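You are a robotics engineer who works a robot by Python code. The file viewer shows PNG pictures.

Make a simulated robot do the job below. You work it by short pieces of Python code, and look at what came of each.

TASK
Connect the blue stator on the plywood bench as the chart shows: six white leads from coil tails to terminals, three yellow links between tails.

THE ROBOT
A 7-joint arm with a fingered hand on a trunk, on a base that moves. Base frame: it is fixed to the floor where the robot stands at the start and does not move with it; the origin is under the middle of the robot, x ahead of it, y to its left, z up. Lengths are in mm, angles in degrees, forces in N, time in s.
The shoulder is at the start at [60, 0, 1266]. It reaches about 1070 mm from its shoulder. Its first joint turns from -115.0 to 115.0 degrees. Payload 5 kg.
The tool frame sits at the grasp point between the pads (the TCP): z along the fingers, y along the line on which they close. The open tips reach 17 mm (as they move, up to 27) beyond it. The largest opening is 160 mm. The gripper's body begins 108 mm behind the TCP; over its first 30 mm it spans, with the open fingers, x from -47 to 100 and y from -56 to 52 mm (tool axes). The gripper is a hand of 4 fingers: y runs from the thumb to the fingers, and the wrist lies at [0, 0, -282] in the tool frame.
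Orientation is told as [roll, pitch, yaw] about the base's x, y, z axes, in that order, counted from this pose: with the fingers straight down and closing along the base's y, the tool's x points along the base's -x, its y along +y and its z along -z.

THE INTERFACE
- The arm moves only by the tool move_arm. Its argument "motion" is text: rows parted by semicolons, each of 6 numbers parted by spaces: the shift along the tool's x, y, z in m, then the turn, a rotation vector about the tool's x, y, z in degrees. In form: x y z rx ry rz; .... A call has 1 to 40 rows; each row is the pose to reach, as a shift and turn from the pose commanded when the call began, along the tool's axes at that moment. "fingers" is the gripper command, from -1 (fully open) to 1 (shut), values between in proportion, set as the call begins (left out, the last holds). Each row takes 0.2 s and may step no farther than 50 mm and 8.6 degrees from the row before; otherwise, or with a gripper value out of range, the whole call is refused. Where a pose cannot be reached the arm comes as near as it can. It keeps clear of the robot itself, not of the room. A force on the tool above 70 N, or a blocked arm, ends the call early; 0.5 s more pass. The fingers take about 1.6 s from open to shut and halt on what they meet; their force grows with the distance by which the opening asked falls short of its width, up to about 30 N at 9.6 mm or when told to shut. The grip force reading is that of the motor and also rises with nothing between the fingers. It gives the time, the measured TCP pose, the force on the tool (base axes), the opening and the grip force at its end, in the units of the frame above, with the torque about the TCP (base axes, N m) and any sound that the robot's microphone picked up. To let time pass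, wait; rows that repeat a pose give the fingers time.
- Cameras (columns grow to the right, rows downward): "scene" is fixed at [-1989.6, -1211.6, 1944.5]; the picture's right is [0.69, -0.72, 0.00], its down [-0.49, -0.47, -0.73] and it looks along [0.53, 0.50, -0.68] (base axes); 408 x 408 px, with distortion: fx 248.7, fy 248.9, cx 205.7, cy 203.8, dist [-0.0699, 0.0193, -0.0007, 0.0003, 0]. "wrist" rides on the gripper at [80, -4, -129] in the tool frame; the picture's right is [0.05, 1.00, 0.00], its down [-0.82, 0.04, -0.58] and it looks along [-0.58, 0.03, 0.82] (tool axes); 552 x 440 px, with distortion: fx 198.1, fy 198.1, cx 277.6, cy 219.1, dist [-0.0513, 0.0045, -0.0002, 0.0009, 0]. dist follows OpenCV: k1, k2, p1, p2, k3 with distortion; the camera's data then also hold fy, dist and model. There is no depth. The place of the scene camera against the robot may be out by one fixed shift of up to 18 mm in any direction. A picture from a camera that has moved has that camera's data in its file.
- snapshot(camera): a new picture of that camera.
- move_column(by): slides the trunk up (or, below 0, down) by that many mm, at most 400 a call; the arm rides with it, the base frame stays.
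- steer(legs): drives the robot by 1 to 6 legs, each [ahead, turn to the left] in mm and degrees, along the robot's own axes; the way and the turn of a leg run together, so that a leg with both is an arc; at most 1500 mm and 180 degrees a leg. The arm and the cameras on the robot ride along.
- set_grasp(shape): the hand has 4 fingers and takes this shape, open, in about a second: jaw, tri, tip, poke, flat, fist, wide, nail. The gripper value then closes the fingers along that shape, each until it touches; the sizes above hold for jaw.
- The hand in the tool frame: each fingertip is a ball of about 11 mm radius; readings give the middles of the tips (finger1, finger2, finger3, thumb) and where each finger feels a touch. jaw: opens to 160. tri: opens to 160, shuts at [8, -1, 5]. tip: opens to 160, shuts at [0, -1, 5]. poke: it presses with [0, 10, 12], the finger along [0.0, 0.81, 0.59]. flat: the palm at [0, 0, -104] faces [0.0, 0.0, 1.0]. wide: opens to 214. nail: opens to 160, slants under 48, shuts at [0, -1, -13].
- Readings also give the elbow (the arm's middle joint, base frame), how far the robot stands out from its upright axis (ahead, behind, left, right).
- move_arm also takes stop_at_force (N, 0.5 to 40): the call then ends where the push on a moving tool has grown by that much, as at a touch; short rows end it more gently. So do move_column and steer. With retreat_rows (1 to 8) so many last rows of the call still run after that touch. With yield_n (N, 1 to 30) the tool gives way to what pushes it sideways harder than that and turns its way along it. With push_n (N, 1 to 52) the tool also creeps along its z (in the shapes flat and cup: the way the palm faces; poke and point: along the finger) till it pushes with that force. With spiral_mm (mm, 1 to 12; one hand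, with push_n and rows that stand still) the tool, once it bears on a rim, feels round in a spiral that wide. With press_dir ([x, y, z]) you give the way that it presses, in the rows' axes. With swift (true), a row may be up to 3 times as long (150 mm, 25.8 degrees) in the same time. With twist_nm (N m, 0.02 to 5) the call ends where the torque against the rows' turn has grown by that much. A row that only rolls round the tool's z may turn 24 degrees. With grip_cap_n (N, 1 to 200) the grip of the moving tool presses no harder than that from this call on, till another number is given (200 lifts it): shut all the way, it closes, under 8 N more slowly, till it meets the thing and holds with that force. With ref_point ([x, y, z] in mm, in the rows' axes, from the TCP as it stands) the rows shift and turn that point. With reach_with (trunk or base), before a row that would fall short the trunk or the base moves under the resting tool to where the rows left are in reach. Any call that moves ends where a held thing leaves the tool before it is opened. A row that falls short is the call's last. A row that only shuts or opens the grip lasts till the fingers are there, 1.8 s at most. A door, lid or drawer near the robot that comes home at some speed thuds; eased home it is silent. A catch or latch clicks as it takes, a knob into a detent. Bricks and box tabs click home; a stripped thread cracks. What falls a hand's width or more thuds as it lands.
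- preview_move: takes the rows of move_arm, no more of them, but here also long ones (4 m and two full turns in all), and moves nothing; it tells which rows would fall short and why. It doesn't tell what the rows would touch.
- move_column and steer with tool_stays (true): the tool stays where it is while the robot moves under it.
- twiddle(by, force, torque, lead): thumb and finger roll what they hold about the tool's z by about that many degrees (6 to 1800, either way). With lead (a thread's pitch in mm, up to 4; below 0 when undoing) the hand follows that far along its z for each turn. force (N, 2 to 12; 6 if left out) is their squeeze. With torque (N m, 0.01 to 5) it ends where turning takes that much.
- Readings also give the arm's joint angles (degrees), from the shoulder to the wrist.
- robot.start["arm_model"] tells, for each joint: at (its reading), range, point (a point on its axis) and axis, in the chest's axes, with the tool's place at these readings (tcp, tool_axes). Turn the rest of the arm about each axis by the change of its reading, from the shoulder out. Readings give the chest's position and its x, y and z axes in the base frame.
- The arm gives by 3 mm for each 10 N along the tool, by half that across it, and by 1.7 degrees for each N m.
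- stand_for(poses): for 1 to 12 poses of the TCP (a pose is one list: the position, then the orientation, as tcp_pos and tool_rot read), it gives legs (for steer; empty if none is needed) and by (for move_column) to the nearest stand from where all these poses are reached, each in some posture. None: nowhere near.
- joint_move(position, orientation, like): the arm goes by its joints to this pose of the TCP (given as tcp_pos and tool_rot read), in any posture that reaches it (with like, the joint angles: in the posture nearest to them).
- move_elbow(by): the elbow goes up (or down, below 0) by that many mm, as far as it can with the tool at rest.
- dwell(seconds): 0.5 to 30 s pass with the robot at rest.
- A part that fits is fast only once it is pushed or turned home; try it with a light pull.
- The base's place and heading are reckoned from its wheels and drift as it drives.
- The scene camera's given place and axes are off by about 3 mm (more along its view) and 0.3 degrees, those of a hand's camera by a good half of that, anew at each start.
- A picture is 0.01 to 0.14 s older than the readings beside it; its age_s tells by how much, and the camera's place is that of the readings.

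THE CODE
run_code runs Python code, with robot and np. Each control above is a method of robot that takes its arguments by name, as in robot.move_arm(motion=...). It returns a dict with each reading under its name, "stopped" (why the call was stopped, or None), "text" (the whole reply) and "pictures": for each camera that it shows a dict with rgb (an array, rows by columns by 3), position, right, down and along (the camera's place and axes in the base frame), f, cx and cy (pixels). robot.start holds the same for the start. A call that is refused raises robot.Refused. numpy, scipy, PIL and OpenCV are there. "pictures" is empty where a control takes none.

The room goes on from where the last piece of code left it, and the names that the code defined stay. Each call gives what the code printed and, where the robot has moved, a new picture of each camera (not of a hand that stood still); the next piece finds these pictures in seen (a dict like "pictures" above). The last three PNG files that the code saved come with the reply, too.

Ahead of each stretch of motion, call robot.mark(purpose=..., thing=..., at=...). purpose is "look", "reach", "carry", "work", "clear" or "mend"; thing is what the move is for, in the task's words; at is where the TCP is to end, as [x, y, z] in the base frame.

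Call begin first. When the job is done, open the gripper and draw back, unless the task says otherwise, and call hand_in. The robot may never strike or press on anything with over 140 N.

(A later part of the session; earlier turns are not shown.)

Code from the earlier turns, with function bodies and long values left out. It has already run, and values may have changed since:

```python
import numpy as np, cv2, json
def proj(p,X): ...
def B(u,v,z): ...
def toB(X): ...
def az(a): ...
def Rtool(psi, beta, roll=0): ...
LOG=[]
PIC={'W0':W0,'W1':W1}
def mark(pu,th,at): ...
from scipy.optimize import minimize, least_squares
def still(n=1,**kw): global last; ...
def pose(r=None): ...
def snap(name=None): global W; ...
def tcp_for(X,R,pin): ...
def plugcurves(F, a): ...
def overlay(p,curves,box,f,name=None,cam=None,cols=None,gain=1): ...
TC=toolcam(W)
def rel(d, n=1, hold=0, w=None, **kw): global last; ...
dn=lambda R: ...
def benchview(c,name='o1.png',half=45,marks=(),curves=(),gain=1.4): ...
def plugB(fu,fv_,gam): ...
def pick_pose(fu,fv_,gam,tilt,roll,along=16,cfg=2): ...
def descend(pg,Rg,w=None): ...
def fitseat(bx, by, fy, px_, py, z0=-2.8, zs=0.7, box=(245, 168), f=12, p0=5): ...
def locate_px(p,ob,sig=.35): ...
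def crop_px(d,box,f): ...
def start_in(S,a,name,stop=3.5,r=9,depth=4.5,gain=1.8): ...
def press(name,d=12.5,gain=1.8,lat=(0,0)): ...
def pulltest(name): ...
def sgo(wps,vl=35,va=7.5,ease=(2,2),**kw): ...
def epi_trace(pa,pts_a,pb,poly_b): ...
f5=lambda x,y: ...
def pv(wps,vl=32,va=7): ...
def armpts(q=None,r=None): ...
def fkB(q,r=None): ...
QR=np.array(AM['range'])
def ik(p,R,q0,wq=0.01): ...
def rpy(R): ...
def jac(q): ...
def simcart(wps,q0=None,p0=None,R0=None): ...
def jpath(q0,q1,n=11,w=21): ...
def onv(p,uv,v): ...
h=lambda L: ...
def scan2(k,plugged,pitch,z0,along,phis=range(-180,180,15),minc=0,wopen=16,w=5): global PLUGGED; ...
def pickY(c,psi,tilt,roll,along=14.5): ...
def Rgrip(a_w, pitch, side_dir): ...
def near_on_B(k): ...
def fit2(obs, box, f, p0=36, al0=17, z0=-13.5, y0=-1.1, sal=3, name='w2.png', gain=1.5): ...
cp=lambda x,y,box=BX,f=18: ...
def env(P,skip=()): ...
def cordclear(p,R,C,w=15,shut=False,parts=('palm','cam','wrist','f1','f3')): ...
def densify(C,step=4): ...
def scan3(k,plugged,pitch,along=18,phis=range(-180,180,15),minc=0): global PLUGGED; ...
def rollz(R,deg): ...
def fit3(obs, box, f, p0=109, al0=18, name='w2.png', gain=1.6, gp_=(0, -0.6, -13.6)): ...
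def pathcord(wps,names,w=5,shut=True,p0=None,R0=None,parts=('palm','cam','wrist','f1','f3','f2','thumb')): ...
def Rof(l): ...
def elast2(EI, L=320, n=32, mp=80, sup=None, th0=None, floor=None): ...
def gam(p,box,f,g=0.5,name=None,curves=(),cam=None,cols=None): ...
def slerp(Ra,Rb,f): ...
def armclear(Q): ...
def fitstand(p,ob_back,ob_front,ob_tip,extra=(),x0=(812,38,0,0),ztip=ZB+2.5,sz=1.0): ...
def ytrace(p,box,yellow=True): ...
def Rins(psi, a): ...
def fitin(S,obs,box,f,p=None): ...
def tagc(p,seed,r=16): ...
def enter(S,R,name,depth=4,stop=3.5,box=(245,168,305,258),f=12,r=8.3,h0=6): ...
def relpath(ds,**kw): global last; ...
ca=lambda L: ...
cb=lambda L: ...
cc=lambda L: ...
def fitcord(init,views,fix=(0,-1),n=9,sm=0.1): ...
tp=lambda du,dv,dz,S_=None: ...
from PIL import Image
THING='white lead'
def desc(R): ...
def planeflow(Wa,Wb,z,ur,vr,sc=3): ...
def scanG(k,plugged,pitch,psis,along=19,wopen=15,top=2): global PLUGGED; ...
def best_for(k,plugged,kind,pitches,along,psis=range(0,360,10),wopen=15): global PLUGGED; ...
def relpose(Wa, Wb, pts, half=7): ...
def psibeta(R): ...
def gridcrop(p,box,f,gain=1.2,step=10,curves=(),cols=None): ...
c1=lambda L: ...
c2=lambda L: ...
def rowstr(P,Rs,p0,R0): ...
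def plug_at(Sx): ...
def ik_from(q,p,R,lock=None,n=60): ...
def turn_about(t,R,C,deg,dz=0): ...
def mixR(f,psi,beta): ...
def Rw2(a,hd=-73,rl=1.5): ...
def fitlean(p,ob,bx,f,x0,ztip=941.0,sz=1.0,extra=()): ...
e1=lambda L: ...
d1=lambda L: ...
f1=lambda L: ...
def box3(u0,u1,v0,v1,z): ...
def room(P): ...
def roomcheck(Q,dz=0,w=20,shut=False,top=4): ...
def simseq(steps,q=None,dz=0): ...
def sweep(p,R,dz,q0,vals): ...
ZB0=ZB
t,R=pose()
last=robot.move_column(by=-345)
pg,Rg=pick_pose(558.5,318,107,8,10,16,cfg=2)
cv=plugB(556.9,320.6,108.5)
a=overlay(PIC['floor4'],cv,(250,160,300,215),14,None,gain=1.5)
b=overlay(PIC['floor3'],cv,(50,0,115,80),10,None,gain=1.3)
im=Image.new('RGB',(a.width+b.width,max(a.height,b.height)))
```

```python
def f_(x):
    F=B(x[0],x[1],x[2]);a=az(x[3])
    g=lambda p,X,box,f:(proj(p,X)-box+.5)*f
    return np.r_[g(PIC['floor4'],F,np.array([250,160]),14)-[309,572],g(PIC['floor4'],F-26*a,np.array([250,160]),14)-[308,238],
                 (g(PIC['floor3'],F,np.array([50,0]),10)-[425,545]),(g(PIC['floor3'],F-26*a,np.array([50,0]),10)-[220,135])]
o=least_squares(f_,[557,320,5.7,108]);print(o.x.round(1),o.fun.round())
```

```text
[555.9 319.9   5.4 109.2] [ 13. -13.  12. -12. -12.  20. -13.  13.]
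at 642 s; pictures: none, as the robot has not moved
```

```python
ZB=0
pg,Rg=pick_pose(556.8,320.8,108.5,8,10,16,cfg=2)
ZB=ZB0
print(toB(pg))
mark('mend',THING,pg)
descend(pg,Rg,w=18)
snap('floor5')
gam(W,(235,160,325,240),10,0.7,'o1.png')
print(last['text'])
```

```text
[559.85430274 305.39034936   2.1242213 ]
   ["joints allow a turn about the tool's z of: [140.0, 0.0]"]
t 644.2 tcpB [558.4 305.6   2.1] rot [9.9, -8.0, 77.6] F [-1.1 -0.3  3. ] w 18.5 g 0.0 stop stopped in row 5: the force on the tool changed by as much as was asked; the commanded pose now lies on the row's line, as far along as the tool got
  q [9.9, 111.2, 56.0, 65.9, 114.1, -62.2, 55.7] tips [0.2, 20.0, -12.6] [-0.1, -20.2, -14.4]
  rows 5 err [-1.4  0.2  6. ] [ 0.08 -0.22 -0.03]
   ['touch: [-, -, -, [5.9, -23.0, -3.1]]', "joints allow a turn about the tool's z of: [140.0, -10.0]", "stopped in row 5: the force on the tool changed by as much as was asked; the commanded pose now lies on the row's line, as far along as the tool got"]
  expected z 2.1 torque [0.0, -0.01, 0.0] [[29.7, 122.3, -12.4], [0.2, 20.0, -12.6], [-29.5, 124.5, -14.4], [-0.1, -20.2, -14.4]]
  snap floor5 tcp [557.6 305.6   3.6]
time: 644.2
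tcp_pos: [636.5, -9.0, 2.1]
tool_rot: [9.9, -8.0, 77.6]
contact_force: [-1.1, 0.3, 3.0]
torque: [0.0, -0.01, 0.0]
width: 18.5
grip_force: 0.0
shape: nail
fingertips: [[29.7, 122.3, -12.4], [0.2, 20.0, -12.6], [-29.5, 124.5, -14.4], [-0.1, -20.2, -14.4]]
touch: [-, -, -, [5.9, -23.0, -3.1]]
joint angles: [9.9, 111.2, 56.0, 65.9, 114.1, -62.2, 55.7]
elbow: [405.8, -207.9, 525.8]
joints allow a turn about the tool's z of: [140.0, -10.0]
trunk travel left (down, up): [-297.0, 693.0]
robot x, y, heading: [61.4, 13.2, -28.6]
stands out: [639.0, 302.0, 345.0, 345.0]
chest position: [60.0, 15.3, 685.6]
chest axes: [[0.8783, -0.4781, 0.0], [0.4781, 0.8783, -0.0001], [0.0, 0.0001, 1.0]]
stopped in row 5: the force on the tool changed by as much as was asked; the commanded pose now lies on the row's line, as far along as the tool got
at 644 s; pictures: scene, wrist, o1.png
```

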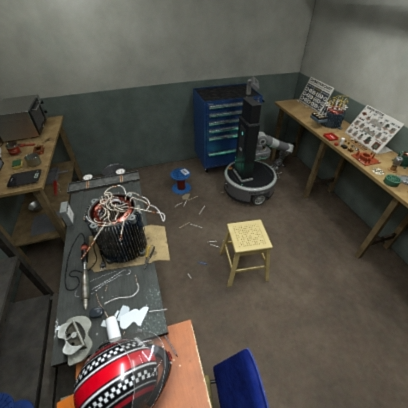

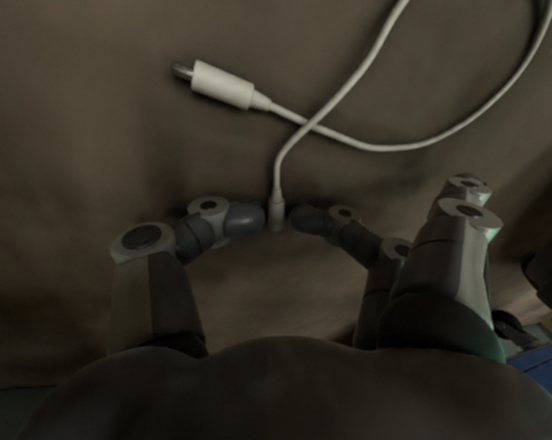

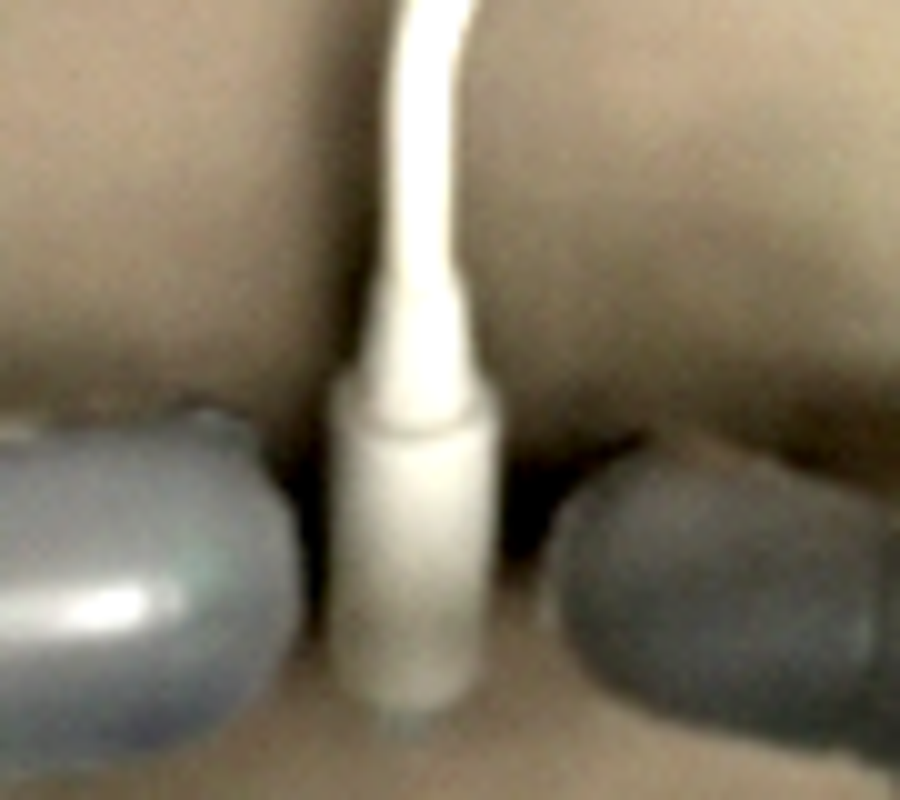

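```python
still(3,fingers=1,push_n=4,press_dir=dn(Rg),grip_cap_n=7)
snap('floor6')
gam(W,(245,168,315,238),12,0.7,'o1.png')
print(last['fingertips'],last['torque'])
```

```text
t 646.5 tcpB [558.5 305.8   1.8] rot [9.9, -8.0, 77.6] F [-0.1 -0.6  3.5] w 4.4 g 7.1 stop None
  q [9.9, 111.3, 56.1, 65.7, 114.1, -62.2, 55.6] tips [0.4, 12.1, -12.2] [0.3, -15.2, -14.6]
   ['touch: [-, [-3.5, 4.2, -4.2], -, [-2.4, -7.3, -5.0]]']
  snap floor6 tcp [557.7 305.8   3.2]
[[29.5, 100.2, 2.3], [0.4, 12.1, -12.2], [-30.6, 97.2, 3.8], [0.3, -15.2, -14.6]] [0.03, -0.02, 0.0]
at 646 s; pictures: scene, wrist, o1.png
```

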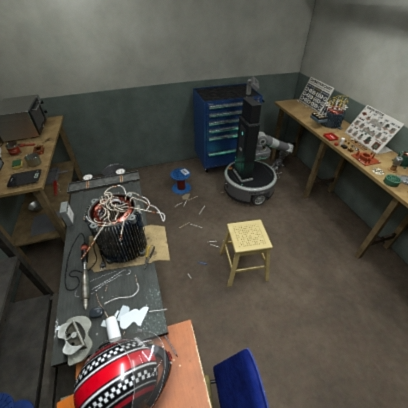

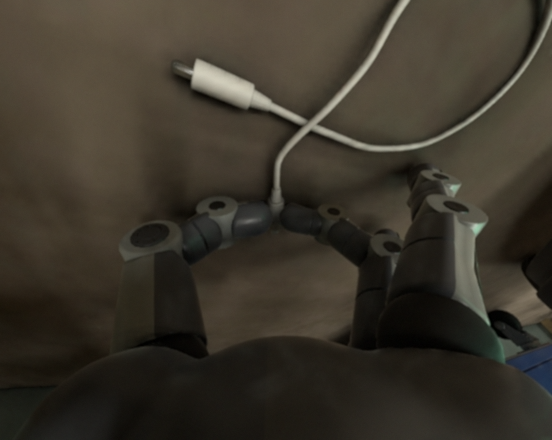

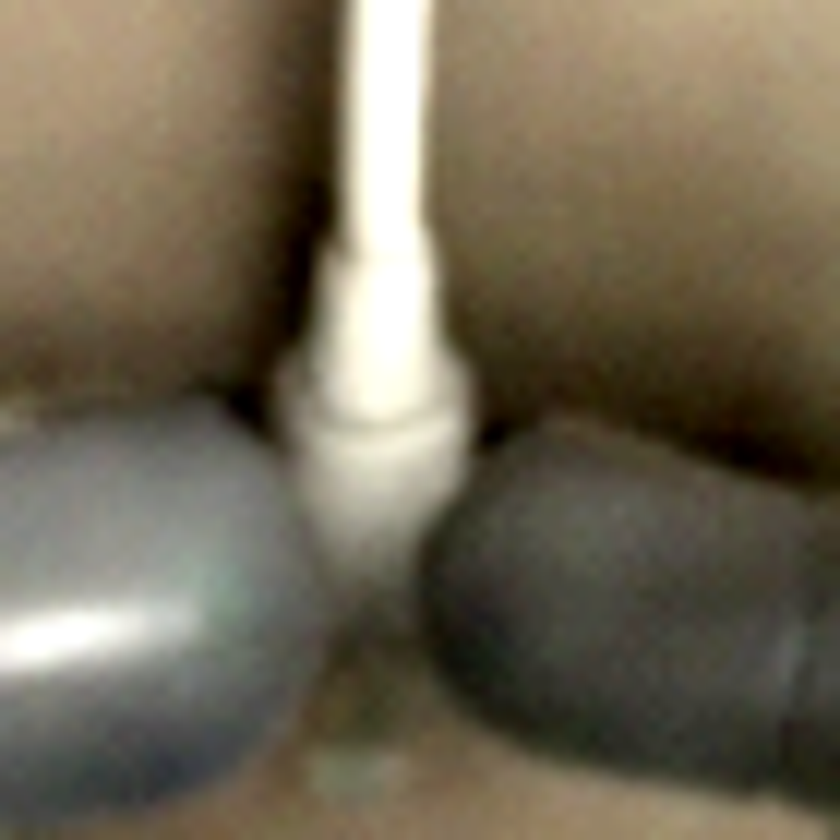

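```python
mark('mend',THING,pose()[0]+[0,0,45])
rel(B(0,0,45),6,fingers=1,grip_cap_n=13)
snap('floor7')
gam(W,(245,168,315,238),12,0.7,'o1.png')
print(last['fingertips'],last['torque'])
```

```text
t 648.1 tcpB [557.  306.2  45.1] rot [9.9, -7.8, 77.6] F [-0.7  0.5 -0.2] w 2.8 g 13.0 stop None
  q [11.9, 105.8, 55.5, 73.1, 115.4, -63.3, 59.6] tips [0.5, 11.7, -10.4] [0.3, -15.2, -14.6]
   ['touch: [-, [-4.8, 4.2, -3.0], -, [-3.8, -7.2, -3.0]]']
  snap floor7 tcp [557.6 305.2  44.8]
[[30.5, 94.4, 3.7], [0.5, 11.7, -10.4], [-29.9, 93.6, 4.9], [0.3, -15.2, -14.6]] [0.01, 0.02, -0.03]
at 648 s; pictures: scene, wrist, o1.png
```

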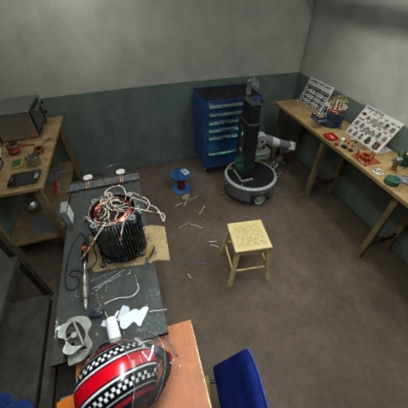

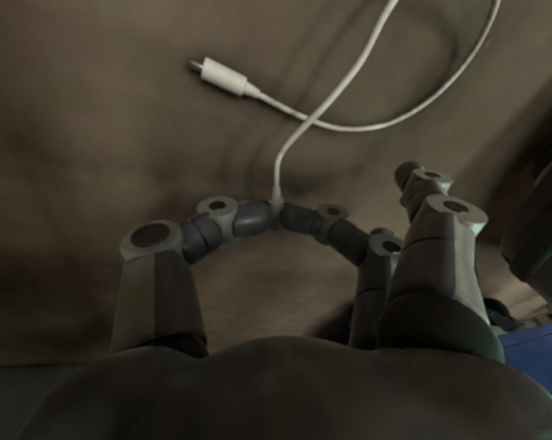

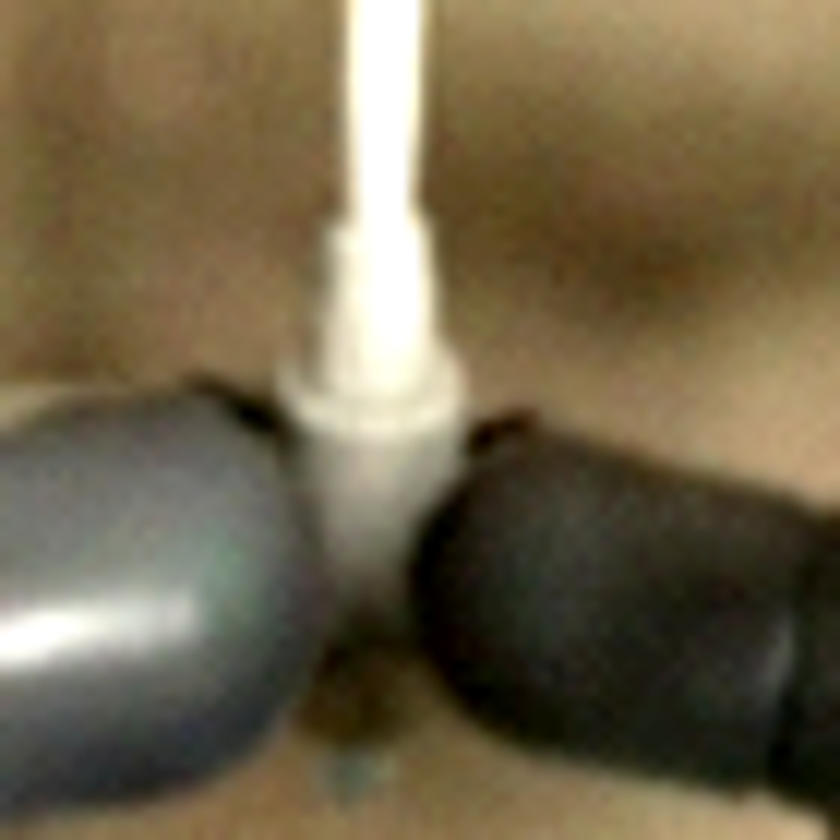

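```python
for r in LOG:
    if r.get('shape')=='nail' and r.get('grip_force',0)>2 and r['width']<9:
        print(r['time'],toB(np.array(r['tcp_pos'])).round(),'w',r['width'],'g',r['grip_force'],r['fingertips'][1],r['fingertips'][3],[t for t in r.get('touch',[]) if t is not None and t!='-'] if 'touch' in r else '')
```

```text
] [-0.3, -15.3, -13.1] [[-2.0, 4.6, -5.7], [-1.8, -7.3, -4.4]]
372.9 [ 892.  -73. 1037.] w 1.8 g 30.1 [-0.4, 11.6, -11.9] [0.1, -15.1, -13.1] [[-1.9, 4.6, -4.1], [-2.5, -7.2, -3.6]]
377.6 [ 892.  -78. 1037.] w 5.7 g 26.2 [-0.1, 12.5, -12.4] [-0.3, -15.6, -14.0] [[-0.5, 5.7, -12.7], [0.2, -5.5, -12.1]]
379.5 [ 893.  -78. 1032.] w 6.3 g 26.3 [-0.1, 12.5, -12.4] [-0.2, -15.0, -15.3] [[1.1, 6.2, -11.5], [0.6, -5.8, -11.4]]
380.4 [ 892.  -79. 1032.] w 5.1 g 25.8 [-0.1, 12.5, -12.4] [0.0, -16.0, -13.7] [[0.5, 5.7, -12.7], [-0.7, -6.1, -13.1]]
381.1 [ 893.  -79. 1033.] w 4.9 g 26.7 [-0.1, 12.5, -12.4] [0.5, -14.4, -14.0] [[0.2, 6.1, -12.0], [0.1, -6.1, -12.0]]
396.5 [ 778.  -50. 1037.] w 6.5 g 24.5 [0.3, 13.5, -13.1] [-0.1, -16.6, -14.9] [[-1.6, 5.7, -14.2], [-1.1, -5.6, -15.1]]
398.5 [ 777.  -52. 1058.] w 6.4 g 25.2 [0.3, 13.5, -13.1] [-0.2, -14.4, -15.2] [[-1.4, 6.5, -13.8], [-1.2, -5.6, -15.9]]
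401.2 [ 759. -116. 1063.] w 6.1 g 25.2 [0.3, 13.5, -13.1] [-0.2, -14.4, -15.2] [[-0.8, 6.4, -14.2], [-0.1, -6.0, -15.9]]
403.2 [ 760. -121. 1043.] w 6.1 g 25.3 [0.3, 13.5, -13.1] [-0.2, -14.4, -15.2] [[-0.8, 6.0, -13.7], [-1.3, -6.1, -15.9]]
405.2 [ 761. -120. 1034.] w 6.5 g 24.7 [0.3, 13.5, -13.1] [-0.2, -14.4, -15.2] [[-0.9, 5.5, -13.3], [-0.8, -5.9, -16.1]]
406.1 [ 760. -119. 1035.] w 5.4 g 25.1 [-0.4, 13.5, -11.4] [-0.2, -14.4, -15.2] [[-1.0, 6.2, -14.3], [-0.9, -5.6, -15.5]]
417.7 [751. 267. 825.] w 2.5 g 7.0 [-0.3, 11.3, -11.1] [-0.2, -17.6, -14.0] [[-0.6, 3.9, -1.3], [-3.3, -8.5, -2.0]]
419.1 [750. 265. 863.] w 1.5 g 13.8 [-0.3, 11.3, -11.1] [-0.1, -17.0, -13.4] [[-1.3, 3.8, -2.3], [-2.1, -8.2, -1.9]]
426.6 [ 766.  -41. 1073.] w 1.6 g 14.3 [-0.3, 11.3, -11.1] [0.2, -15.9, -13.3] [[1.4, 4.9, -1.1], [2.2, -8.3, -1.6]]
429.4 [ 773.  -46. 1049.] w 1.6 g 14.4 [-0.3, 11.3, -11.1] [0.2, -15.9, -13.3] [[1.3, 4.1, -0.7], [2.3, -8.4, -1.3]]
431.3 [ 770.  -43. 1045.] w 1.6 g 14.4 [-0.3, 11.3, -11.1] [0.2, -15.9, -13.3] [[0.7, 3.9, -1.0], [3.2, -8.4, -1.8]]
433.3 [ 770.  -43. 1039.] w 0.1 g 24.2 [-0.3, 11.3, -11.1] [0.2, -15.9, -13.3] [[3.4, 4.2, -1.3], [6.4, -8.3, -0.9]]
434.2 [ 770.  -43. 1039.] w 0.0 g 24.2 [-0.1, 11.0, -9.9] [0.2, -15.9, -13.3] [[3.0, 4.5, -0.8], [5.7, -8.8, -0.9]]
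446.9 [831.  28. 837.] w 7.5 g 20.2 [-0.3, 13.1, -12.9] [0.0, -16.2, -15.1] [[0.3, 4.8, -13.6], [0.4, -7.0, -13.0]]
452.0 [ 873. -151. 1129.] w 7.4 g 19.9 [-0.3, 13.1, -12.9] [0.0, -16.2, -15.1] [[0.2, 5.6, -13.1], [0.4, -5.9, -12.9]]
456.4 [ 871. -148. 1056.] w 7.4 g 20.2 [-0.3, 13.1, -12.9] [0.0, -16.2, -15.1] [[0.2, 5.9, -12.2], [-0.2, -6.0, -13.2]]
457.8 [ 868. -144. 1044.] w 7.4 g 20.0 [-0.3, 13.1, -12.9] [0.0, -16.2, -15.1] [[1.1, 6.4, -12.3], [0.1, -6.2, -13.2]]
459.3 [ 869. -147. 1039.] w 7.4 g 20.3 [-0.3, 13.1, -12.9] [0.0, -16.2, -15.1] [[0.6, 5.9, -13.3], [0.5, -6.3, -12.1]]
461.2 [ 867. -146. 1030.] w 7.5 g 26.4 [-0.3, 13.1, -12.9] [0.0, -16.2, -15.1] [[1.3, 6.0, -11.2], [1.4, -6.0, -9.7]]
462.1 [ 868. -147. 1031.] w 6.6 g 25.5 [-0.3, 13.1, -12.9] [-0.1, -15.5, -14.8] [[0.9, 6.7, -12.0], [-0.4, -6.7, -12.3]]
477.2 [699.  62. 822.] w 4.8 g 7.2 [-0.1, 11.8, -12.5] [0.0, -16.0, -13.9] [[33.4, 98.6, 10.7], [-0.3, 3.6, -4.1], [-1.9, -9.2, -2.3]]
478.7 [698.  63. 860.] w 3.6 g 6.2 [0.0, 11.2, -11.8] [0.0, -16.0, -13.9] [[-2.7, 4.0, -3.0], [-4.1, -6.8, -3.0]]
486.0 [639. -94. 980.] w 3.0 g 6.5 [-0.5, 10.7, -11.6] [0.0, -16.0, -13.9] [[-4.6, 3.6, -1.3], [-3.9, -7.4, -2.1]]
487.9 [640. -93. 962.] w 3.0 g 7.6 [-0.5, 10.7, -11.6] [0.0, -16.0, -13.9] [[-3.2, 4.6, -2.1], [-2.8, -8.3, -2.0]]
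489.8 [640. -91. 953.] w 0.8 g 23.8 [0.0, 12.5, -10.9] [0.2, -14.8, -13.3] [[-1.5, 5.4, -0.7], [-2.1, -6.6, -1.0]]
490.9 [641. -92. 953.] w 0.5 g 24.2 [0.0, 12.5, -10.9] [0.2, -14.8, -13.3] [[-2.3, 4.8, -0.9], [-2.5, -6.8, -1.7]]
501.8 [733. 198. 824.] w 3.0 g 6.6 [0.0, 10.6, -11.5] [-0.3, -15.5, -14.5] [[32.1, 102.5, 8.9], [-5.2, 3.8, -3.4], [-3.1, -6.2, -4.1]]
503.2 [730. 198. 861.] w 2.3 g 14.1 [0.0, 10.6, -11.5] [-0.7, -15.8, -12.8] [[-4.5, 4.4, -1.5], [-4.3, -7.1, -2.0]]
507.9 [640. -52. 981.] w 2.2 g 13.7 [0.0, 10.6, -11.5] [-0.7, -15.8, -12.8] [[-4.6, 4.2, -1.9], [-4.4, -7.2, -1.6]]
510.0 [642. -51. 965.] w 1.9 g 14.0 [0.0, 10.6, -11.5] [-0.7, -15.8, -12.8] [[-4.4, 3.6, -2.7], [-3.1, -7.7, -1.7]]
511.3 [640. -52. 963.] w 1.8 g 13.6 [0.0, 10.6, -11.5] [-0.7, -15.8, -12.8] [[-1.8, 3.8, -2.1], [-2.0, -8.2, -1.0]]
513.2 [641. -54. 961.] w 0.2 g 17.7 [0.0, 10.6, -11.5] [-0.7, -15.8, -12.8] [[-1.8, 3.3, -0.7], [-3.3, -7.5, -0.8]]
515.2 [641. -53. 954.] w 0.3 g 24.2 [0.0, 10.6, -11.5] [-0.7, -15.8, -12.8] [[-2.8, 3.6, -1.5], [-2.3, -8.2, -0.9]]
530.9 [647. -54. 946.] w 6.1 g 23.7 [0.6, 12.8, -12.0] [-0.1, -15.8, -14.6] [[0.7, 4.9, -11.3], [-0.1, -6.3, -16.0]]
532.2 [647. -53. 967.] w 5.7 g 24.5 [0.6, 12.8, -12.0] [-0.1, -15.8, -14.6] [[1.0, 5.0, -12.1], [-0.3, -6.4, -13.8]]
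535.1 [ 715.  -88. 1148.] w 5.8 g 24.4 [0.6, 12.8, -12.0] [-0.1, -15.8, -14.6] [[0.5, 5.6, -11.6], [2.0, -5.9, -13.7]]
539.0 [ 865.  -36. 1125.] w 5.8 g 23.7 [0.6, 12.8, -12.0] [-0.1, -15.8, -14.6] [[0.7, 4.5, -12.2], [1.5, -6.2, -13.5]]
541.3 [ 892.  -27. 1070.] w 5.8 g 24.0 [0.6, 12.8, -12.0] [-0.1, -15.8, -14.6] [[1.1, 5.9, -11.3], [1.0, -6.7, -14.6]]
542.8 [ 889.  -31. 1050.] w 5.8 g 24.0 [0.6, 12.8, -12.0] [-0.1, -15.8, -14.6] [[0.9, 5.0, -11.8], [0.7, -5.7, -13.8]]
544.6 [ 877.  -42. 1047.] w 5.7 g 23.9 [0.6, 12.8, -12.0] [-0.1, -15.8, -14.6] [[1.1, 5.3, -11.8], [1.0, -5.3, -13.6]]
546.0 [ 877.  -43. 1041.] w 5.6 g 24.1 [0.6, 12.8, -12.0] [-0.1, -15.8, -14.6] [[0.6, 5.9, -12.0], [1.4, -5.5, -14.8]]
548.0 [ 877.  -42. 1036.] w 6.3 g 26.5 [0.6, 12.8, -12.0] [0.8, -15.0, -14.4] [[1.6, 5.8, -10.2], [1.9, -6.2, -10.7]]
549.5 [ 877.  -43. 1036.] w 6.9 g 26.4 [-0.1, 12.3, -12.6] [0.8, -15.0, -14.4] [[1.4, 6.4, -10.1], [1.6, -6.4, -12.2]]
550.9 [ 879.  -43. 1044.] w 5.6 g 24.4 [0.1, 12.9, -11.9] [0.2, -15.9, -15.4] [[1.5, 6.3, -12.7], [1.6, -6.4, -12.2]]
552.9 [ 886.  -29. 1040.] w 5.6 g 23.9 [0.1, 12.9, -11.9] [0.2, -15.9, -15.4] [[0.7, 6.1, -12.7], [1.4, -6.2, -12.8]]
554.2 [ 877.  -43. 1044.] w 5.6 g 24.5 [0.1, 12.9, -11.9] [0.2, -15.9, -15.4] [[1.1, 6.4, -11.8], [0.7, -7.0, -12.3]]
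556.0 [ 876.  -43. 1036.] w 5.7 g 23.9 [0.1, 12.9, -11.9] [0.3, -14.5, -15.1] [[0.5, 6.8, -11.7], [1.3, -5.9, -12.4]]
556.7 [ 877.  -43. 1034.] w 5.9 g 23.9 [0.1, 12.9, -11.9] [0.3, -14.5, -15.1] [[1.0, 5.8, -12.0], [2.2, -6.1, -12.7]]
560.7 [ 876.  -47. 1035.] w 5.7 g 24.1 [0.6, 12.7, -11.4] [-0.2, -14.5, -14.8] [[2.0, 6.1, -11.4], [2.7, -6.0, -11.7]]
562.3 [ 879.  -44. 1038.] w 5.2 g 24.3 [0.6, 12.7, -11.4] [-0.2, -14.5, -14.8] [[2.7, 5.2, -11.0], [2.9, -5.8, -12.3]]
564.1 [ 878.  -45. 1031.] w 5.4 g 25.9 [0.6, 12.7, -11.4] [-0.2, -14.5, -14.8] [[3.1, 6.5, -9.9], [3.9, -6.5, -10.0]]
565.0 [ 878.  -45. 1032.] w 4.8 g 25.5 [0.6, 12.7, -11.4] [-0.2, -14.5, -14.8] [[3.5, 5.7, -9.7], [3.1, -6.0, -10.7]]
577.8 [770.  55. 824.] w 3.1 g 10.2 [-0.2, 11.0, -12.1] [0.6, -17.2, -13.3] [[33.7, 94.9, 11.6], [-3.3, 3.6, -3.4], [-3.0, -8.3, -1.8]]
579.3 [767.  61. 863.] w 2.2 g 14.0 [0.7, 10.8, -10.9] [0.6, -17.2, -13.3] [[-3.0, 3.6, -2.9], [-3.1, -7.2, -1.5]]
586.8 [685. -56. 981.] w 1.4 g 13.9 [0.7, 10.8, -10.9] [-0.1, -15.7, -14.1] [[-1.2, 4.0, -1.7], [-1.4, -7.8, -2.1]]
588.2 [686. -54. 965.] w 1.5 g 14.0 [0.7, 10.8, -10.9] [-0.1, -15.7, -14.1] [[4.7, 4.4, -2.4], [2.2, -8.1, -2.0]]
589.3 [686. -54. 964.] w 0.3 g 13.7 [0.3, 5.9, -13.2] [0.1, -11.9, -16.5] 
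597.5 [795.  29. 939.] w 0.0 g 10.2 [0.8, 6.2, -12.8] [0.2, -11.3, -13.9] 
599.9 [ 747.   83. 1000.] w 0.0 g 13.8 [-0.1, 5.4, -12.8] [0.2, -11.3, -13.9] 
604.2 [ 701.  112. 1105.] w 0.0 g 13.9 [-0.1, 5.4, -12.8] [0.2, -11.3, -13.9] 
612.8 [ 623.  254. 1035.] w 0.0 g 13.5 [-0.1, 5.4, -12.8] [0.2, -11.3, -13.9] 
617.3 [726. 190. 877.] w 0.0 g 13.9 [-0.1, 5.4, -12.8] [0.2, -11.3, -13.9] 
646.5 [559. 306.   2.] w 4.4 g 7.1 [0.4, 12.1, -12.2] [0.3, -15.2, -14.6] [[-3.5, 4.2, -4.2], [-2.4, -7.3, -5.0]]
648.1 [557. 306.  45.] w 2.8 g 13.0 [0.5, 11.7, -10.4] [0.3, -15.2, -14.6] [[-4.8, 4.2, -3.0], [-3.8, -7.2, -3.0]]
at 648 s; pictures: none, as the robot has not moved
```

```python
im=Image.new('RGB',(1656,880))
for i,k in enumerate(['w2_l','w2_a','w2_b','w2_c','w2_e','w2_f']):
    im.paste(Image.fromarray(np.clip(PIC[k]['rgb']*1.2,0,255).astype(np.uint8)),((i%3)*552,(i//3)*440))
im.save('o1.png')
im=Image.new('RGB',(1680,840))
for i,k in enumerate(['w2_a','w2_b']):
    im.paste(gam(PIC[k],(225,140,330,245),8,0.7),(i*840,0))
im.save('o2.png')
for r in LOG:
    if 579<r['time']<592: print(r['time'],toB(np.array(r['tcp_pos'])).round(1),r['contact_force'],r['torque'],r.get('touch'),r['stopped'])
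```

```text
579.3 [767.1  61.5 863.3] [-0.2, -0.1, 0.5] [-0.04, 0.01, 0.01] [None, [-3.0, 3.6, -2.9], None, [-3.1, -7.2, -1.5]] None
586.8 [684.8 -56.3 981.2] [0.2, 0.1, -0.6] [-0.04, 0.02, -0.03] [None, [-1.2, 4.0, -1.7], None, [-1.4, -7.8, -2.1]] None
588.2 [685.8 -53.8 965. ] [-0.4, -0.3, -0.5] [-0.05, -0.02, 0.01] [None, [4.7, 4.4, -2.4], None, [2.2, -8.1, -2.0]] None
589.3 [685.8 -53.9 963.8] [0.5, -0.4, 0.0] [-0.03, -0.02, 0.01] None stopped in row 3: the held thing left the tool; the commanded pose is now the measured one
591.9 [692.   86.3 968.3] [0.1, 0.2, -0.2] [0.02, 0.03, -0.02] None None
at 648 s; pictures: o1.png, o2.png
```

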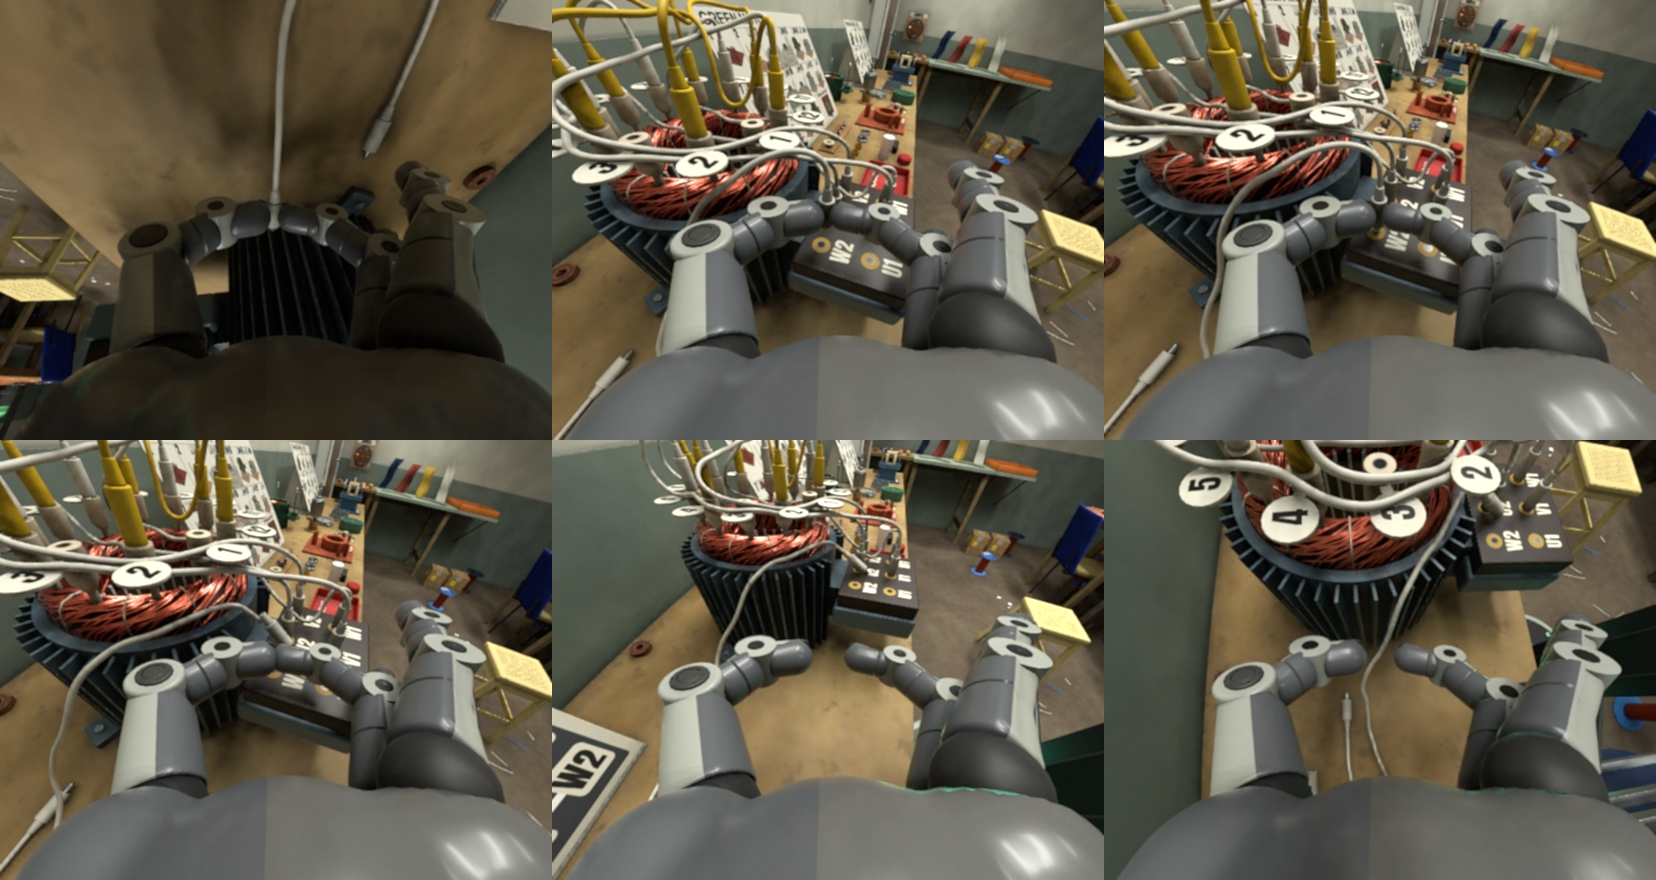

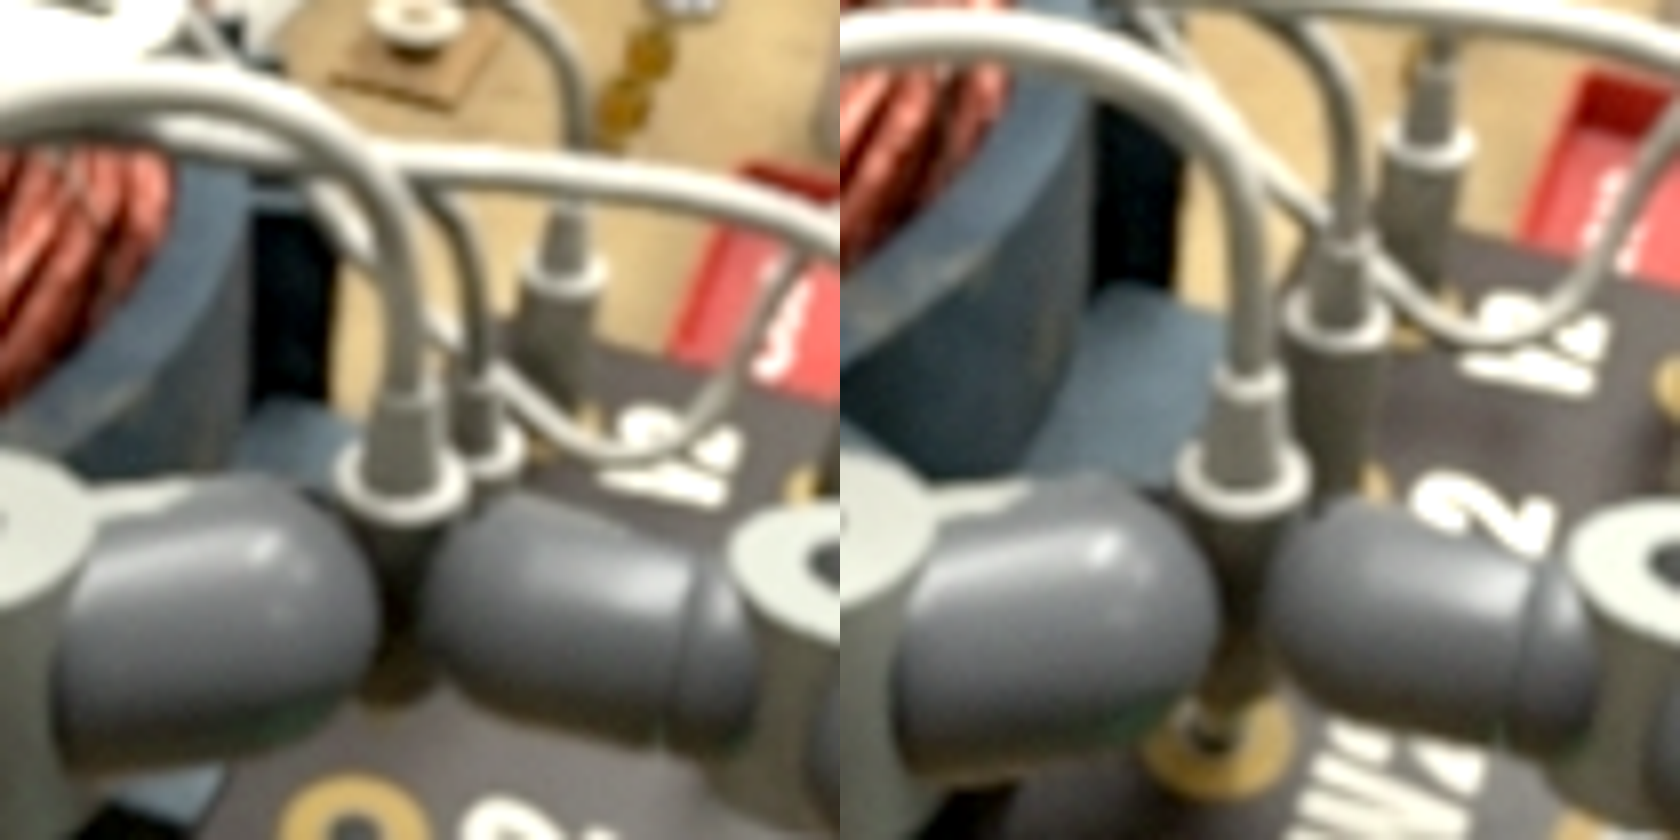

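```python
F_,a_,PIN=fitseat(372,432,752,354,800,z0=-1.5)
im=gam(W,(245,168,315,238),12,0.7,'o1.png',curves=plugcurves(F_,a_),cam=TC)
t,R=pose()
Rv=Rw2(a_)
print(psibeta(Rv),PIN.round(1))
XW=B(685.8,-50,940)
pin_=tcp_for(XW,Rv,PIN)
print(toB(pin_))
Rm=Rtool(-83,2,4)
for dz in (580,660):
    print(dz)
    print(simseq([[(B(405,395,85),Rm)],dz/2,dz/2,[(B(420,390,950),Rm),(B(480,350,1270),slerp(Rm,Rv,.2))],[(B(735,300,1290),slerp(Rm,Rv,.4))],[(B(730,200,1120),slerp(Rm,Rv,.7)),(pin_+B(0,60,60),Rv)],[(pin_+B(0,0,15),Rv)],[(pin_-B(0,0,10),Rv)]]))
print(QR)
```

```text
seat pitch,along,z0,y,yaw [ 6.7 16.  -1.5 -2.   0.4] res [-0.   0.2 -0.7 -0.   0.5]
(np.float64(-73.0), np.float64(83.3), np.float64(1.1)) [-25.9  -1.8   1.5]
[684.97992615 -51.85488239 965.88844899]
580
  q [ -6.  95.  48.  96. 100. -59. 114.] elbow [482. 118. 629.] n 16
  q [ -6.  95.  48.  96. 100. -59. 114.] elbow [482. 118. 919.] n 36
  q [ -6.  95.  48.  96. 100. -59. 114.] elbow [ 482.  118. 1209.] n 56
IK err 94.56726677076736
  q [ 19.  10.  58.  92. 164. -68.  63.] elbow [ 199.   48. 1643.] n 108
IK err 14.095807728875878
  q [ -16.   62.   66.   36.  164. -159.   98.] elbow [ 429.  180. 1432.] n 127
IK err 3.306034738376508
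  q [   8.   75.   42.   94.  143. -163.  137.] elbow [ 486.   25. 1340.] n 162
  q [  16.   81.   43.   95.  132. -163.  137.] elbow [ 485.  -30. 1299.] n 169
  q [  16.   84.   42.   93.  130. -163.  137.] elbow [ 487.  -28. 1276.] n 172
[(-32, 'f2', 'box', 171), (-8, 'thumb', 'stator', 168), (20, 'elbow', 'benchtop', 34), (45, 'thumb', 'floor', 0), (77, 'f1', 'base', 28)]
660
  q [ -6.  95.  48.  96. 100. -59. 114.] elbow [482. 118. 629.] n 16
  q [ -6.  95.  48.  96. 100. -59. 114.] elbow [482. 118. 959.] n 36
  q [ -6.  95.  48.  96. 100. -59. 114.] elbow [ 482.  118. 1289.] n 56
IK err 17.49131635085569
  q [   9.   49.   82.   98.  164. -115.  114.] elbow [ 404.   43. 1593.] n 101
IK err 2.4098130883418394
  q [ -16.   63.   54.   43.  164. -144.   91.] elbow [ 435.  175. 1503.] n 122
  q [-57.  87. -44.  87. 164. -67.  68.] elbow [ 333.  358. 1335.] n 158
  q [-54.  95. -47.  86. 164. -59.  68.] elbow [ 346.  343. 1285.] n 165
  q [-53.  97. -45.  83. 164. -60.  70.] elbow [ 351.  334. 1269.] n 168
[(-32, 'f2', 'box', 167), (-8, 'thumb', 'stator', 164), (20, 'elbow', 'benchtop', 32), (45, 'thumb', 'floor', 0), (77, 'f1', 'base', 27)]
[[-112.  112.]
 [ -18.  155.]
 [-147.  147.]
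 [   2.  147.]
 [-164.  164.]
 [-164.  164.]
 [-172.  172.]]
at 648 s; pictures: o1.png
```

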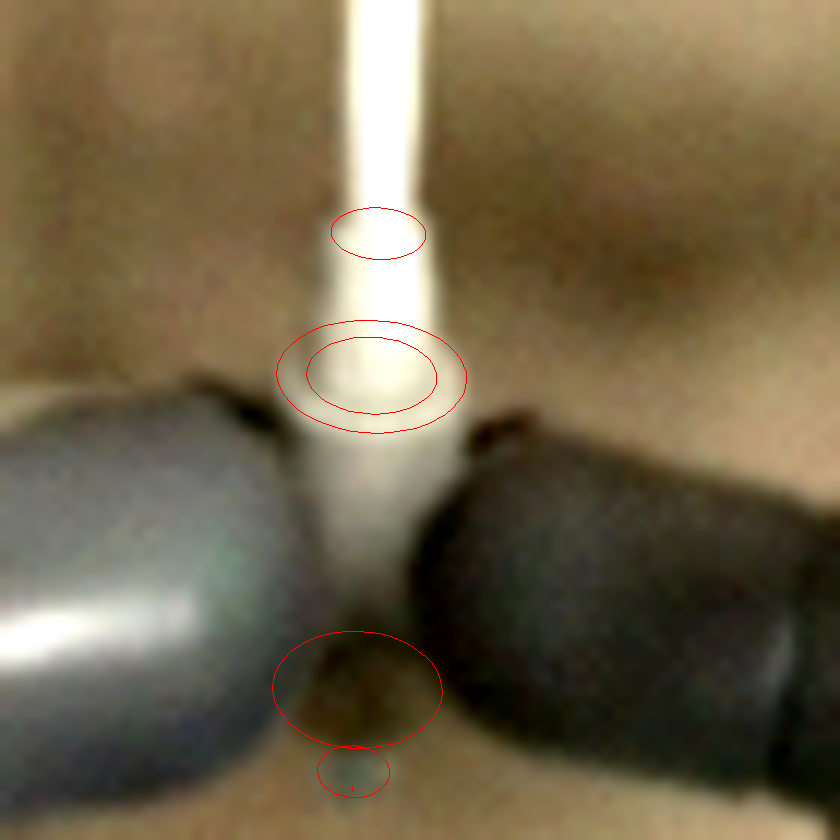

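```python
for r in LOG:
    if r['time']>470:
        R_=None
        print(r['time'],toB(np.array(r['tcp_pos'])).round(),r['tool_rot'],np.round(r['joint angles']),toB(np.array(r['elbow'])).round(),r['trunk travel left (down, up)'][1])
print(robot.start['arm_model'])
```

```text
.8 [640. -91. 953.] [7.7, 80.2, 100.0] [  -2.   68.   14.  131.  111. -123.  143.] [ 591.   69. 1376.] 116.0
490.9 [641. -92. 953.] [7.9, 80.1, 100.3] [  -2.   67.   14.  132.  111. -123.  143.] [ 592.   72. 1379.] 116.0
491.7 [640. -92. 953.] [7.6, 80.1, 100.1] [  -2.   67.   14.  132.  111. -123.  143.] [ 592.   72. 1379.] 116.0
495.5 [657. 197. 926.] [-0.2, -8.0, 78.0] [ 44.  78.  74. 119. 119. -75.  75.] [ 525. -188. 1335.] 116.0
497.2 [733. 201. 845.] [7.4, -12.7, 56.1] [ 38.  88.  69.  98. 122. -72.  78.] [ 551. -161. 1261.] 116.0
498.1 [735. 202. 832.] [7.3, -13.0, 55.6] [ 38.  89.  68.  97. 121. -70.  77.] [ 549. -163. 1254.] 116.0
499.5 [733. 200. 823.] [7.0, -13.2, 55.6] [ 38.  90.  67.  97. 120. -69.  77.] [ 550. -163. 1250.] 117.0
501.8 [733. 198. 824.] [7.4, -13.2, 56.0] [ 38.  90.  67.  97. 121. -70.  76.] [ 554. -158. 1251.] 117.0
503.2 [730. 198. 861.] [7.1, -13.2, 56.3] [ 39.  86.  69. 100. 124. -71.  78.] [ 546. -168. 1277.] 117.0
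507.9 [640. -52. 981.] [0.1, 76.8, 93.4] [  -2.   61.   20.  135.  114. -121.  140.] [ 577.   79. 1418.] 117.0
510.0 [642. -51. 965.] [-1.5, 77.2, 91.9] [  -4.   64.   19.  133.  114. -121.  141.] [ 582.   86. 1402.] 116.0
511.3 [640. -52. 963.] [-1.5, 77.2, 91.9] [  -4.   64.   18.  133.  113. -121.  141.] [ 585.   86. 1400.] 116.0
513.2 [641. -54. 961.] [-1.5, 77.2, 91.9] [  -4.   64.   18.  133.  113. -120.  141.] [ 586.   88. 1396.] 116.0
515.2 [641. -53. 954.] [-1.4, 77.2, 91.9] [  -5.   65.   17.  132.  113. -120.  141.] [ 585.   94. 1393.] 116.0
516.8 [641. -53. 954.] [-1.4, 77.1, 91.9] [  -5.   65.   17.  132.  113. -120.  141.] [ 585.   94. 1393.] 116.0
518.0 [616. -16. 967.] [-1.6, 77.1, 91.7] [ -11.   64.   19.  134.  120. -120.  144.] [ 572.  131. 1407.] 116.0
527.5 [618. -30. 960.] [-0.1, -18.0, -68.7] [  72.   88.   67.  138.   85.  -95. -129.] [ 381. -308. 1352.] 26.0
529.6 [644. -54. 947.] [-0.1, -18.0, -68.8] [  73.   90.   66.  133.   83.  -92. -135.] [ 377. -311. 1347.] 26.0
530.9 [647. -54. 946.] [0.0, -18.1, -68.8] [  73.   90.   66.  132.   83.  -92. -136.] [ 375. -312. 1344.] 26.0
532.2 [647. -53. 967.] [-0.1, -18.1, -68.8] [  73.   87.   69.  134.   87.  -92. -135.] [ 377. -310. 1362.] 26.0
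535.1 [ 715.  -88. 1148.] [0.1, -18.0, -77.2] [  73.   70.   88.  122.  117.  -97. -141.] [ 371. -290. 1486.] 26.0
539.0 [ 865.  -36. 1125.] [2.0, -18.2, -67.3] [  54.   79.   86.   98.  111.  -96. -157.] [ 480. -235. 1421.] 26.0
541.3 [ 892.  -27. 1070.] [2.1, -18.7, -66.9] [  50.   85.   83.   93.  104.  -93. -158.] [ 504. -221. 1384.] 26.0
542.8 [ 889.  -31. 1050.] [2.1, -18.7, -67.0] [  50.   86.   81.   94.  102.  -91. -159.] [ 502. -224. 1374.] 26.0
544.6 [ 877.  -42. 1047.] [2.0, -18.3, -56.3] [  55.   88.   83.   97.  100.  -90. -171.] [ 484. -245. 1360.] 26.0
546.0 [ 877.  -43. 1041.] [2.0, -18.4, -56.4] [  55.   89.   83.   97.  100.  -89. -171.] [ 478. -247. 1356.] 26.0
548.0 [ 877.  -42. 1036.] [2.0, -18.5, -56.3] [  55.   89.   82.   96.   99.  -88. -172.] [ 480. -247. 1354.] 26.0
549.5 [ 877.  -43. 1036.] [2.1, -18.6, -56.5] [  55.   90.   83.   96.   98.  -89. -171.] [ 479. -245. 1350.] 24.0
550.9 [ 879.  -43. 1044.] [2.0, -18.5, -56.5] [  55.   89.   83.   97.   99.  -89. -171.] [ 479. -246. 1358.] 24.0
552.9 [ 886.  -29. 1040.] [2.1, -18.5, -68.9] [  50.   87.   80.   94.  101.  -92. -156.] [ 504. -222. 1372.] 24.0
554.2 [ 877.  -43. 1044.] [2.1, -18.5, -68.9] [  52.   86.   81.   96.  102.  -92. -156.] [ 495. -233. 1371.] 24.0
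556.0 [ 876.  -43. 1036.] [2.3, -18.5, -57.2] [  55.   89.   83.   97.   99.  -89. -170.] [ 483. -246. 1352.] 28.0
556.7 [ 877.  -43. 1034.] [2.1, -18.8, -57.1] [  55.   89.   83.   97.   99.  -89. -170.] [ 483. -246. 1352.] 28.0
557.6 [ 878.  -43. 1034.] [2.2, -18.4, -57.2] [  55.   89.   82.   97.   99.  -89. -170.] [ 480. -245. 1352.] 28.0
559.5 [ 875.  -47. 1035.] [1.2, -18.5, -86.9] [  47.   83.   76.   91.  106.  -95. -137.] [ 515. -205. 1391.] 28.0
560.7 [ 876.  -47. 1035.] [1.2, -18.5, -86.8] [  47.   83.   76.   91.  106.  -95. -137.] [ 514. -207. 1390.] 28.0
562.3 [ 879.  -44. 1038.] [1.0, -18.2, -63.6] [  53.   88.   81.   95.  100.  -91. -162.] [ 490. -234. 1363.] 28.0
564.1 [ 878.  -45. 1031.] [1.1, -18.3, -63.8] [  52.   88.   81.   95.  100.  -91. -163.] [ 493. -236. 1359.] 28.0
565.0 [ 878.  -45. 1032.] [0.9, -18.3, -63.6] [  52.   88.   81.   95.  100.  -91. -162.] [ 489. -236. 1362.] 28.0
565.9 [ 880.  -45. 1031.] [0.9, -18.3, -63.7] [  52.   88.   81.   95.  100.  -91. -162.] [ 493. -232. 1364.] 28.0
569.6 [ 875.  -29. 1108.] [0.9, -18.3, -63.6] [  52.   81.   85.   97.  110.  -95. -160.] [ 492. -231. 1410.] 28.0
573.1 [768.  55. 864.] [9.9, -14.9, -120.2] [ 38.  89.  58. 102.  92. -82. -84.] [ 551. -160. 1338.] 28.0
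574.1 [768.  56. 831.] [9.8, -15.0, -120.7] [ 37.  92.  57.  99.  89. -81. -84.] [ 550. -159. 1314.] 28.0
575.3 [770.  55. 824.] [9.8, -14.9, -120.7] [ 37.  93.  56.  98.  88. -80. -84.] [ 550. -156. 1311.] 28.0
577.8 [770.  55. 824.] [10.1, -14.9, -120.8] [ 37.  93.  56.  98.  88. -80. -84.] [ 550. -156. 1311.] 28.0
579.3 [767.  61. 863.] [10.0, -14.9, -120.6] [ 37.  90.  58. 101.  91. -82. -83.] [ 554. -157. 1339.] 28.0
586.8 [685. -56. 981.] [10.7, 78.0, 88.5] [  -4.   76.   18.  108.  122. -118.  128.] [ 603.   90. 1414.] 22.0
588.2 [686. -54. 965.] [12.2, 76.0, 89.3] [  -2.   78.   19.  105.  121. -118.  126.] [ 605.   79. 1405.] 22.0
589.3 [686. -54. 964.] [12.2, 76.0, 89.3] [  -2.   78.   19.  105.  121. -117.  126.] [ 605.   80. 1406.] 19.0
591.9 [692.  86. 968.] [0.9, 72.2, 73.3] [ -14.   79.   25.   92.  138. -121.  125.] [ 591.  161. 1398.] 19.0
593.9 [805.  51. 953.] [-0.3, 45.6, 53.2] [   6.   81.   41.   72.  133. -109.  102.] [ 607.   35. 1395.] 19.0
595.8 [795.  29. 939.] [-0.3, 45.6, 53.2] [   8.   81.   40.   75.  130. -106.  101.] [ 608.   20. 1395.] 19.0
597.5 [795.  29. 939.] [-0.3, 45.6, 53.2] [   8.   81.   40.   75.  130. -106.  101.] [ 608.   20. 1395.] 19.0
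599.9 [ 747.   83. 1000.] [-0.3, 45.4, 53.3] [   6.   72.   42.   87.  139. -109.  110.] [ 598.   39. 1455.] 19.0
604.2 [ 701.  112. 1105.] [-0.4, 45.5, 53.3] [   5.   57.   45.   98.  151. -113.  114.] [ 563.   48. 1546.] 19.0
612.8 [ 623.  254. 1035.] [0.1, 39.9, 58.4] [  -9.   65.   47.   97.  150. -106.  122.] [ 573.  132. 1502.] 19.0
617.3 [726. 190. 877.] [0.0, 30.1, 62.7] [  3.  83.  46.  86. 122. -91. 104.] [ 611.   55. 1380.] 19.0
621.6 [726. 190. 877.] [0.0, 30.0, 62.8] [  3.  82.  46.  87. 122. -91. 104.] [ 607.   53. 1381.] 19.0
624.2 [619. 213. 872.] [-0.3, -12.8, 63.3] [ 40.  88.  57. 119.  92. -56.  93.] [ 539. -178. 1349.] 19.0
627.1 [436. 342. 719.] [0.0, 7.9, 60.6] [ -5. 103.  46. 105.  86. -71. 142.] [ 587.  113. 1247.] 19.0
634.7 [397. 400. 423.] [4.5, 2.2, 67.3] [ -2. 101.  54.  95.  97. -68. 116.] [476.  97. 933.] 349.0
641.7 [562. 301.  39.] [10.2, -8.2, 76.0] [ 14. 110.  60.  72. 112. -67.  61.] [462.  -7. 536.] 694.0
642.8 [560. 306.  14.] [10.2, -8.1, 77.6] [ 12. 112.  59.  67. 112. -66.  57.] [454.  11. 522.] 694.0
644.2 [558. 306.   2.] [9.9, -8.0, 77.6] [ 10. 111.  56.  66. 114. -62.  56.] [456.  19. 526.] 693.0
646.5 [559. 306.   2.] [9.9, -8.0, 77.6] [ 10. 111.  56.  66. 114. -62.  56.] [459.  20. 526.] 693.0
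648.1 [557. 306.  45.] [9.9, -7.8, 77.6] [ 12. 106.  56.  73. 115. -63.  60.] [472.   7. 559.] 693.0
{'at': [26.96, 13.76, 24.67, 106.91, -26.33, 71.39, -109.41], 'range': [[-112.0, 112.0], [-18.0, 155.0], [-147.0, 147.0], [2.0, 147.0], [-164.0, 164.0], [-164.0, 164.0], [-172.0, 172.0]], 'point': [[59.9, -0.1, -99.9], [59.9, -0.1, 0.1], [84.5, -12.6, 112.8], [180.5, -42.9, 367.3], [309.5, -46.7, 340.0], [542.6, -45.5, 209.2], [542.6, -45.6, 139.2]], 'axis': [[0.0, 0.0, -1.0], [0.4533, 0.8913, 0.0001], [0.2119, -0.1078, 0.9713], [0.0506, 0.9938, 0.0993], [0.8721, 0.0045, -0.4893], [0.2885, 0.8163, -0.5004], [0.0003, -0.0004, -1.0]], 'slides': [False, False, False, False, False, False, False], 'tcp': [542.7, -45.6, -72.5], 'tool_axes': [[-1.0, 0.0009, -0.0003], [0.0009, 1.0, -0.0004], [0.0003, -0.0004, -1.0]]}
at 648 s; pictures: none, as the robot has not moved
```

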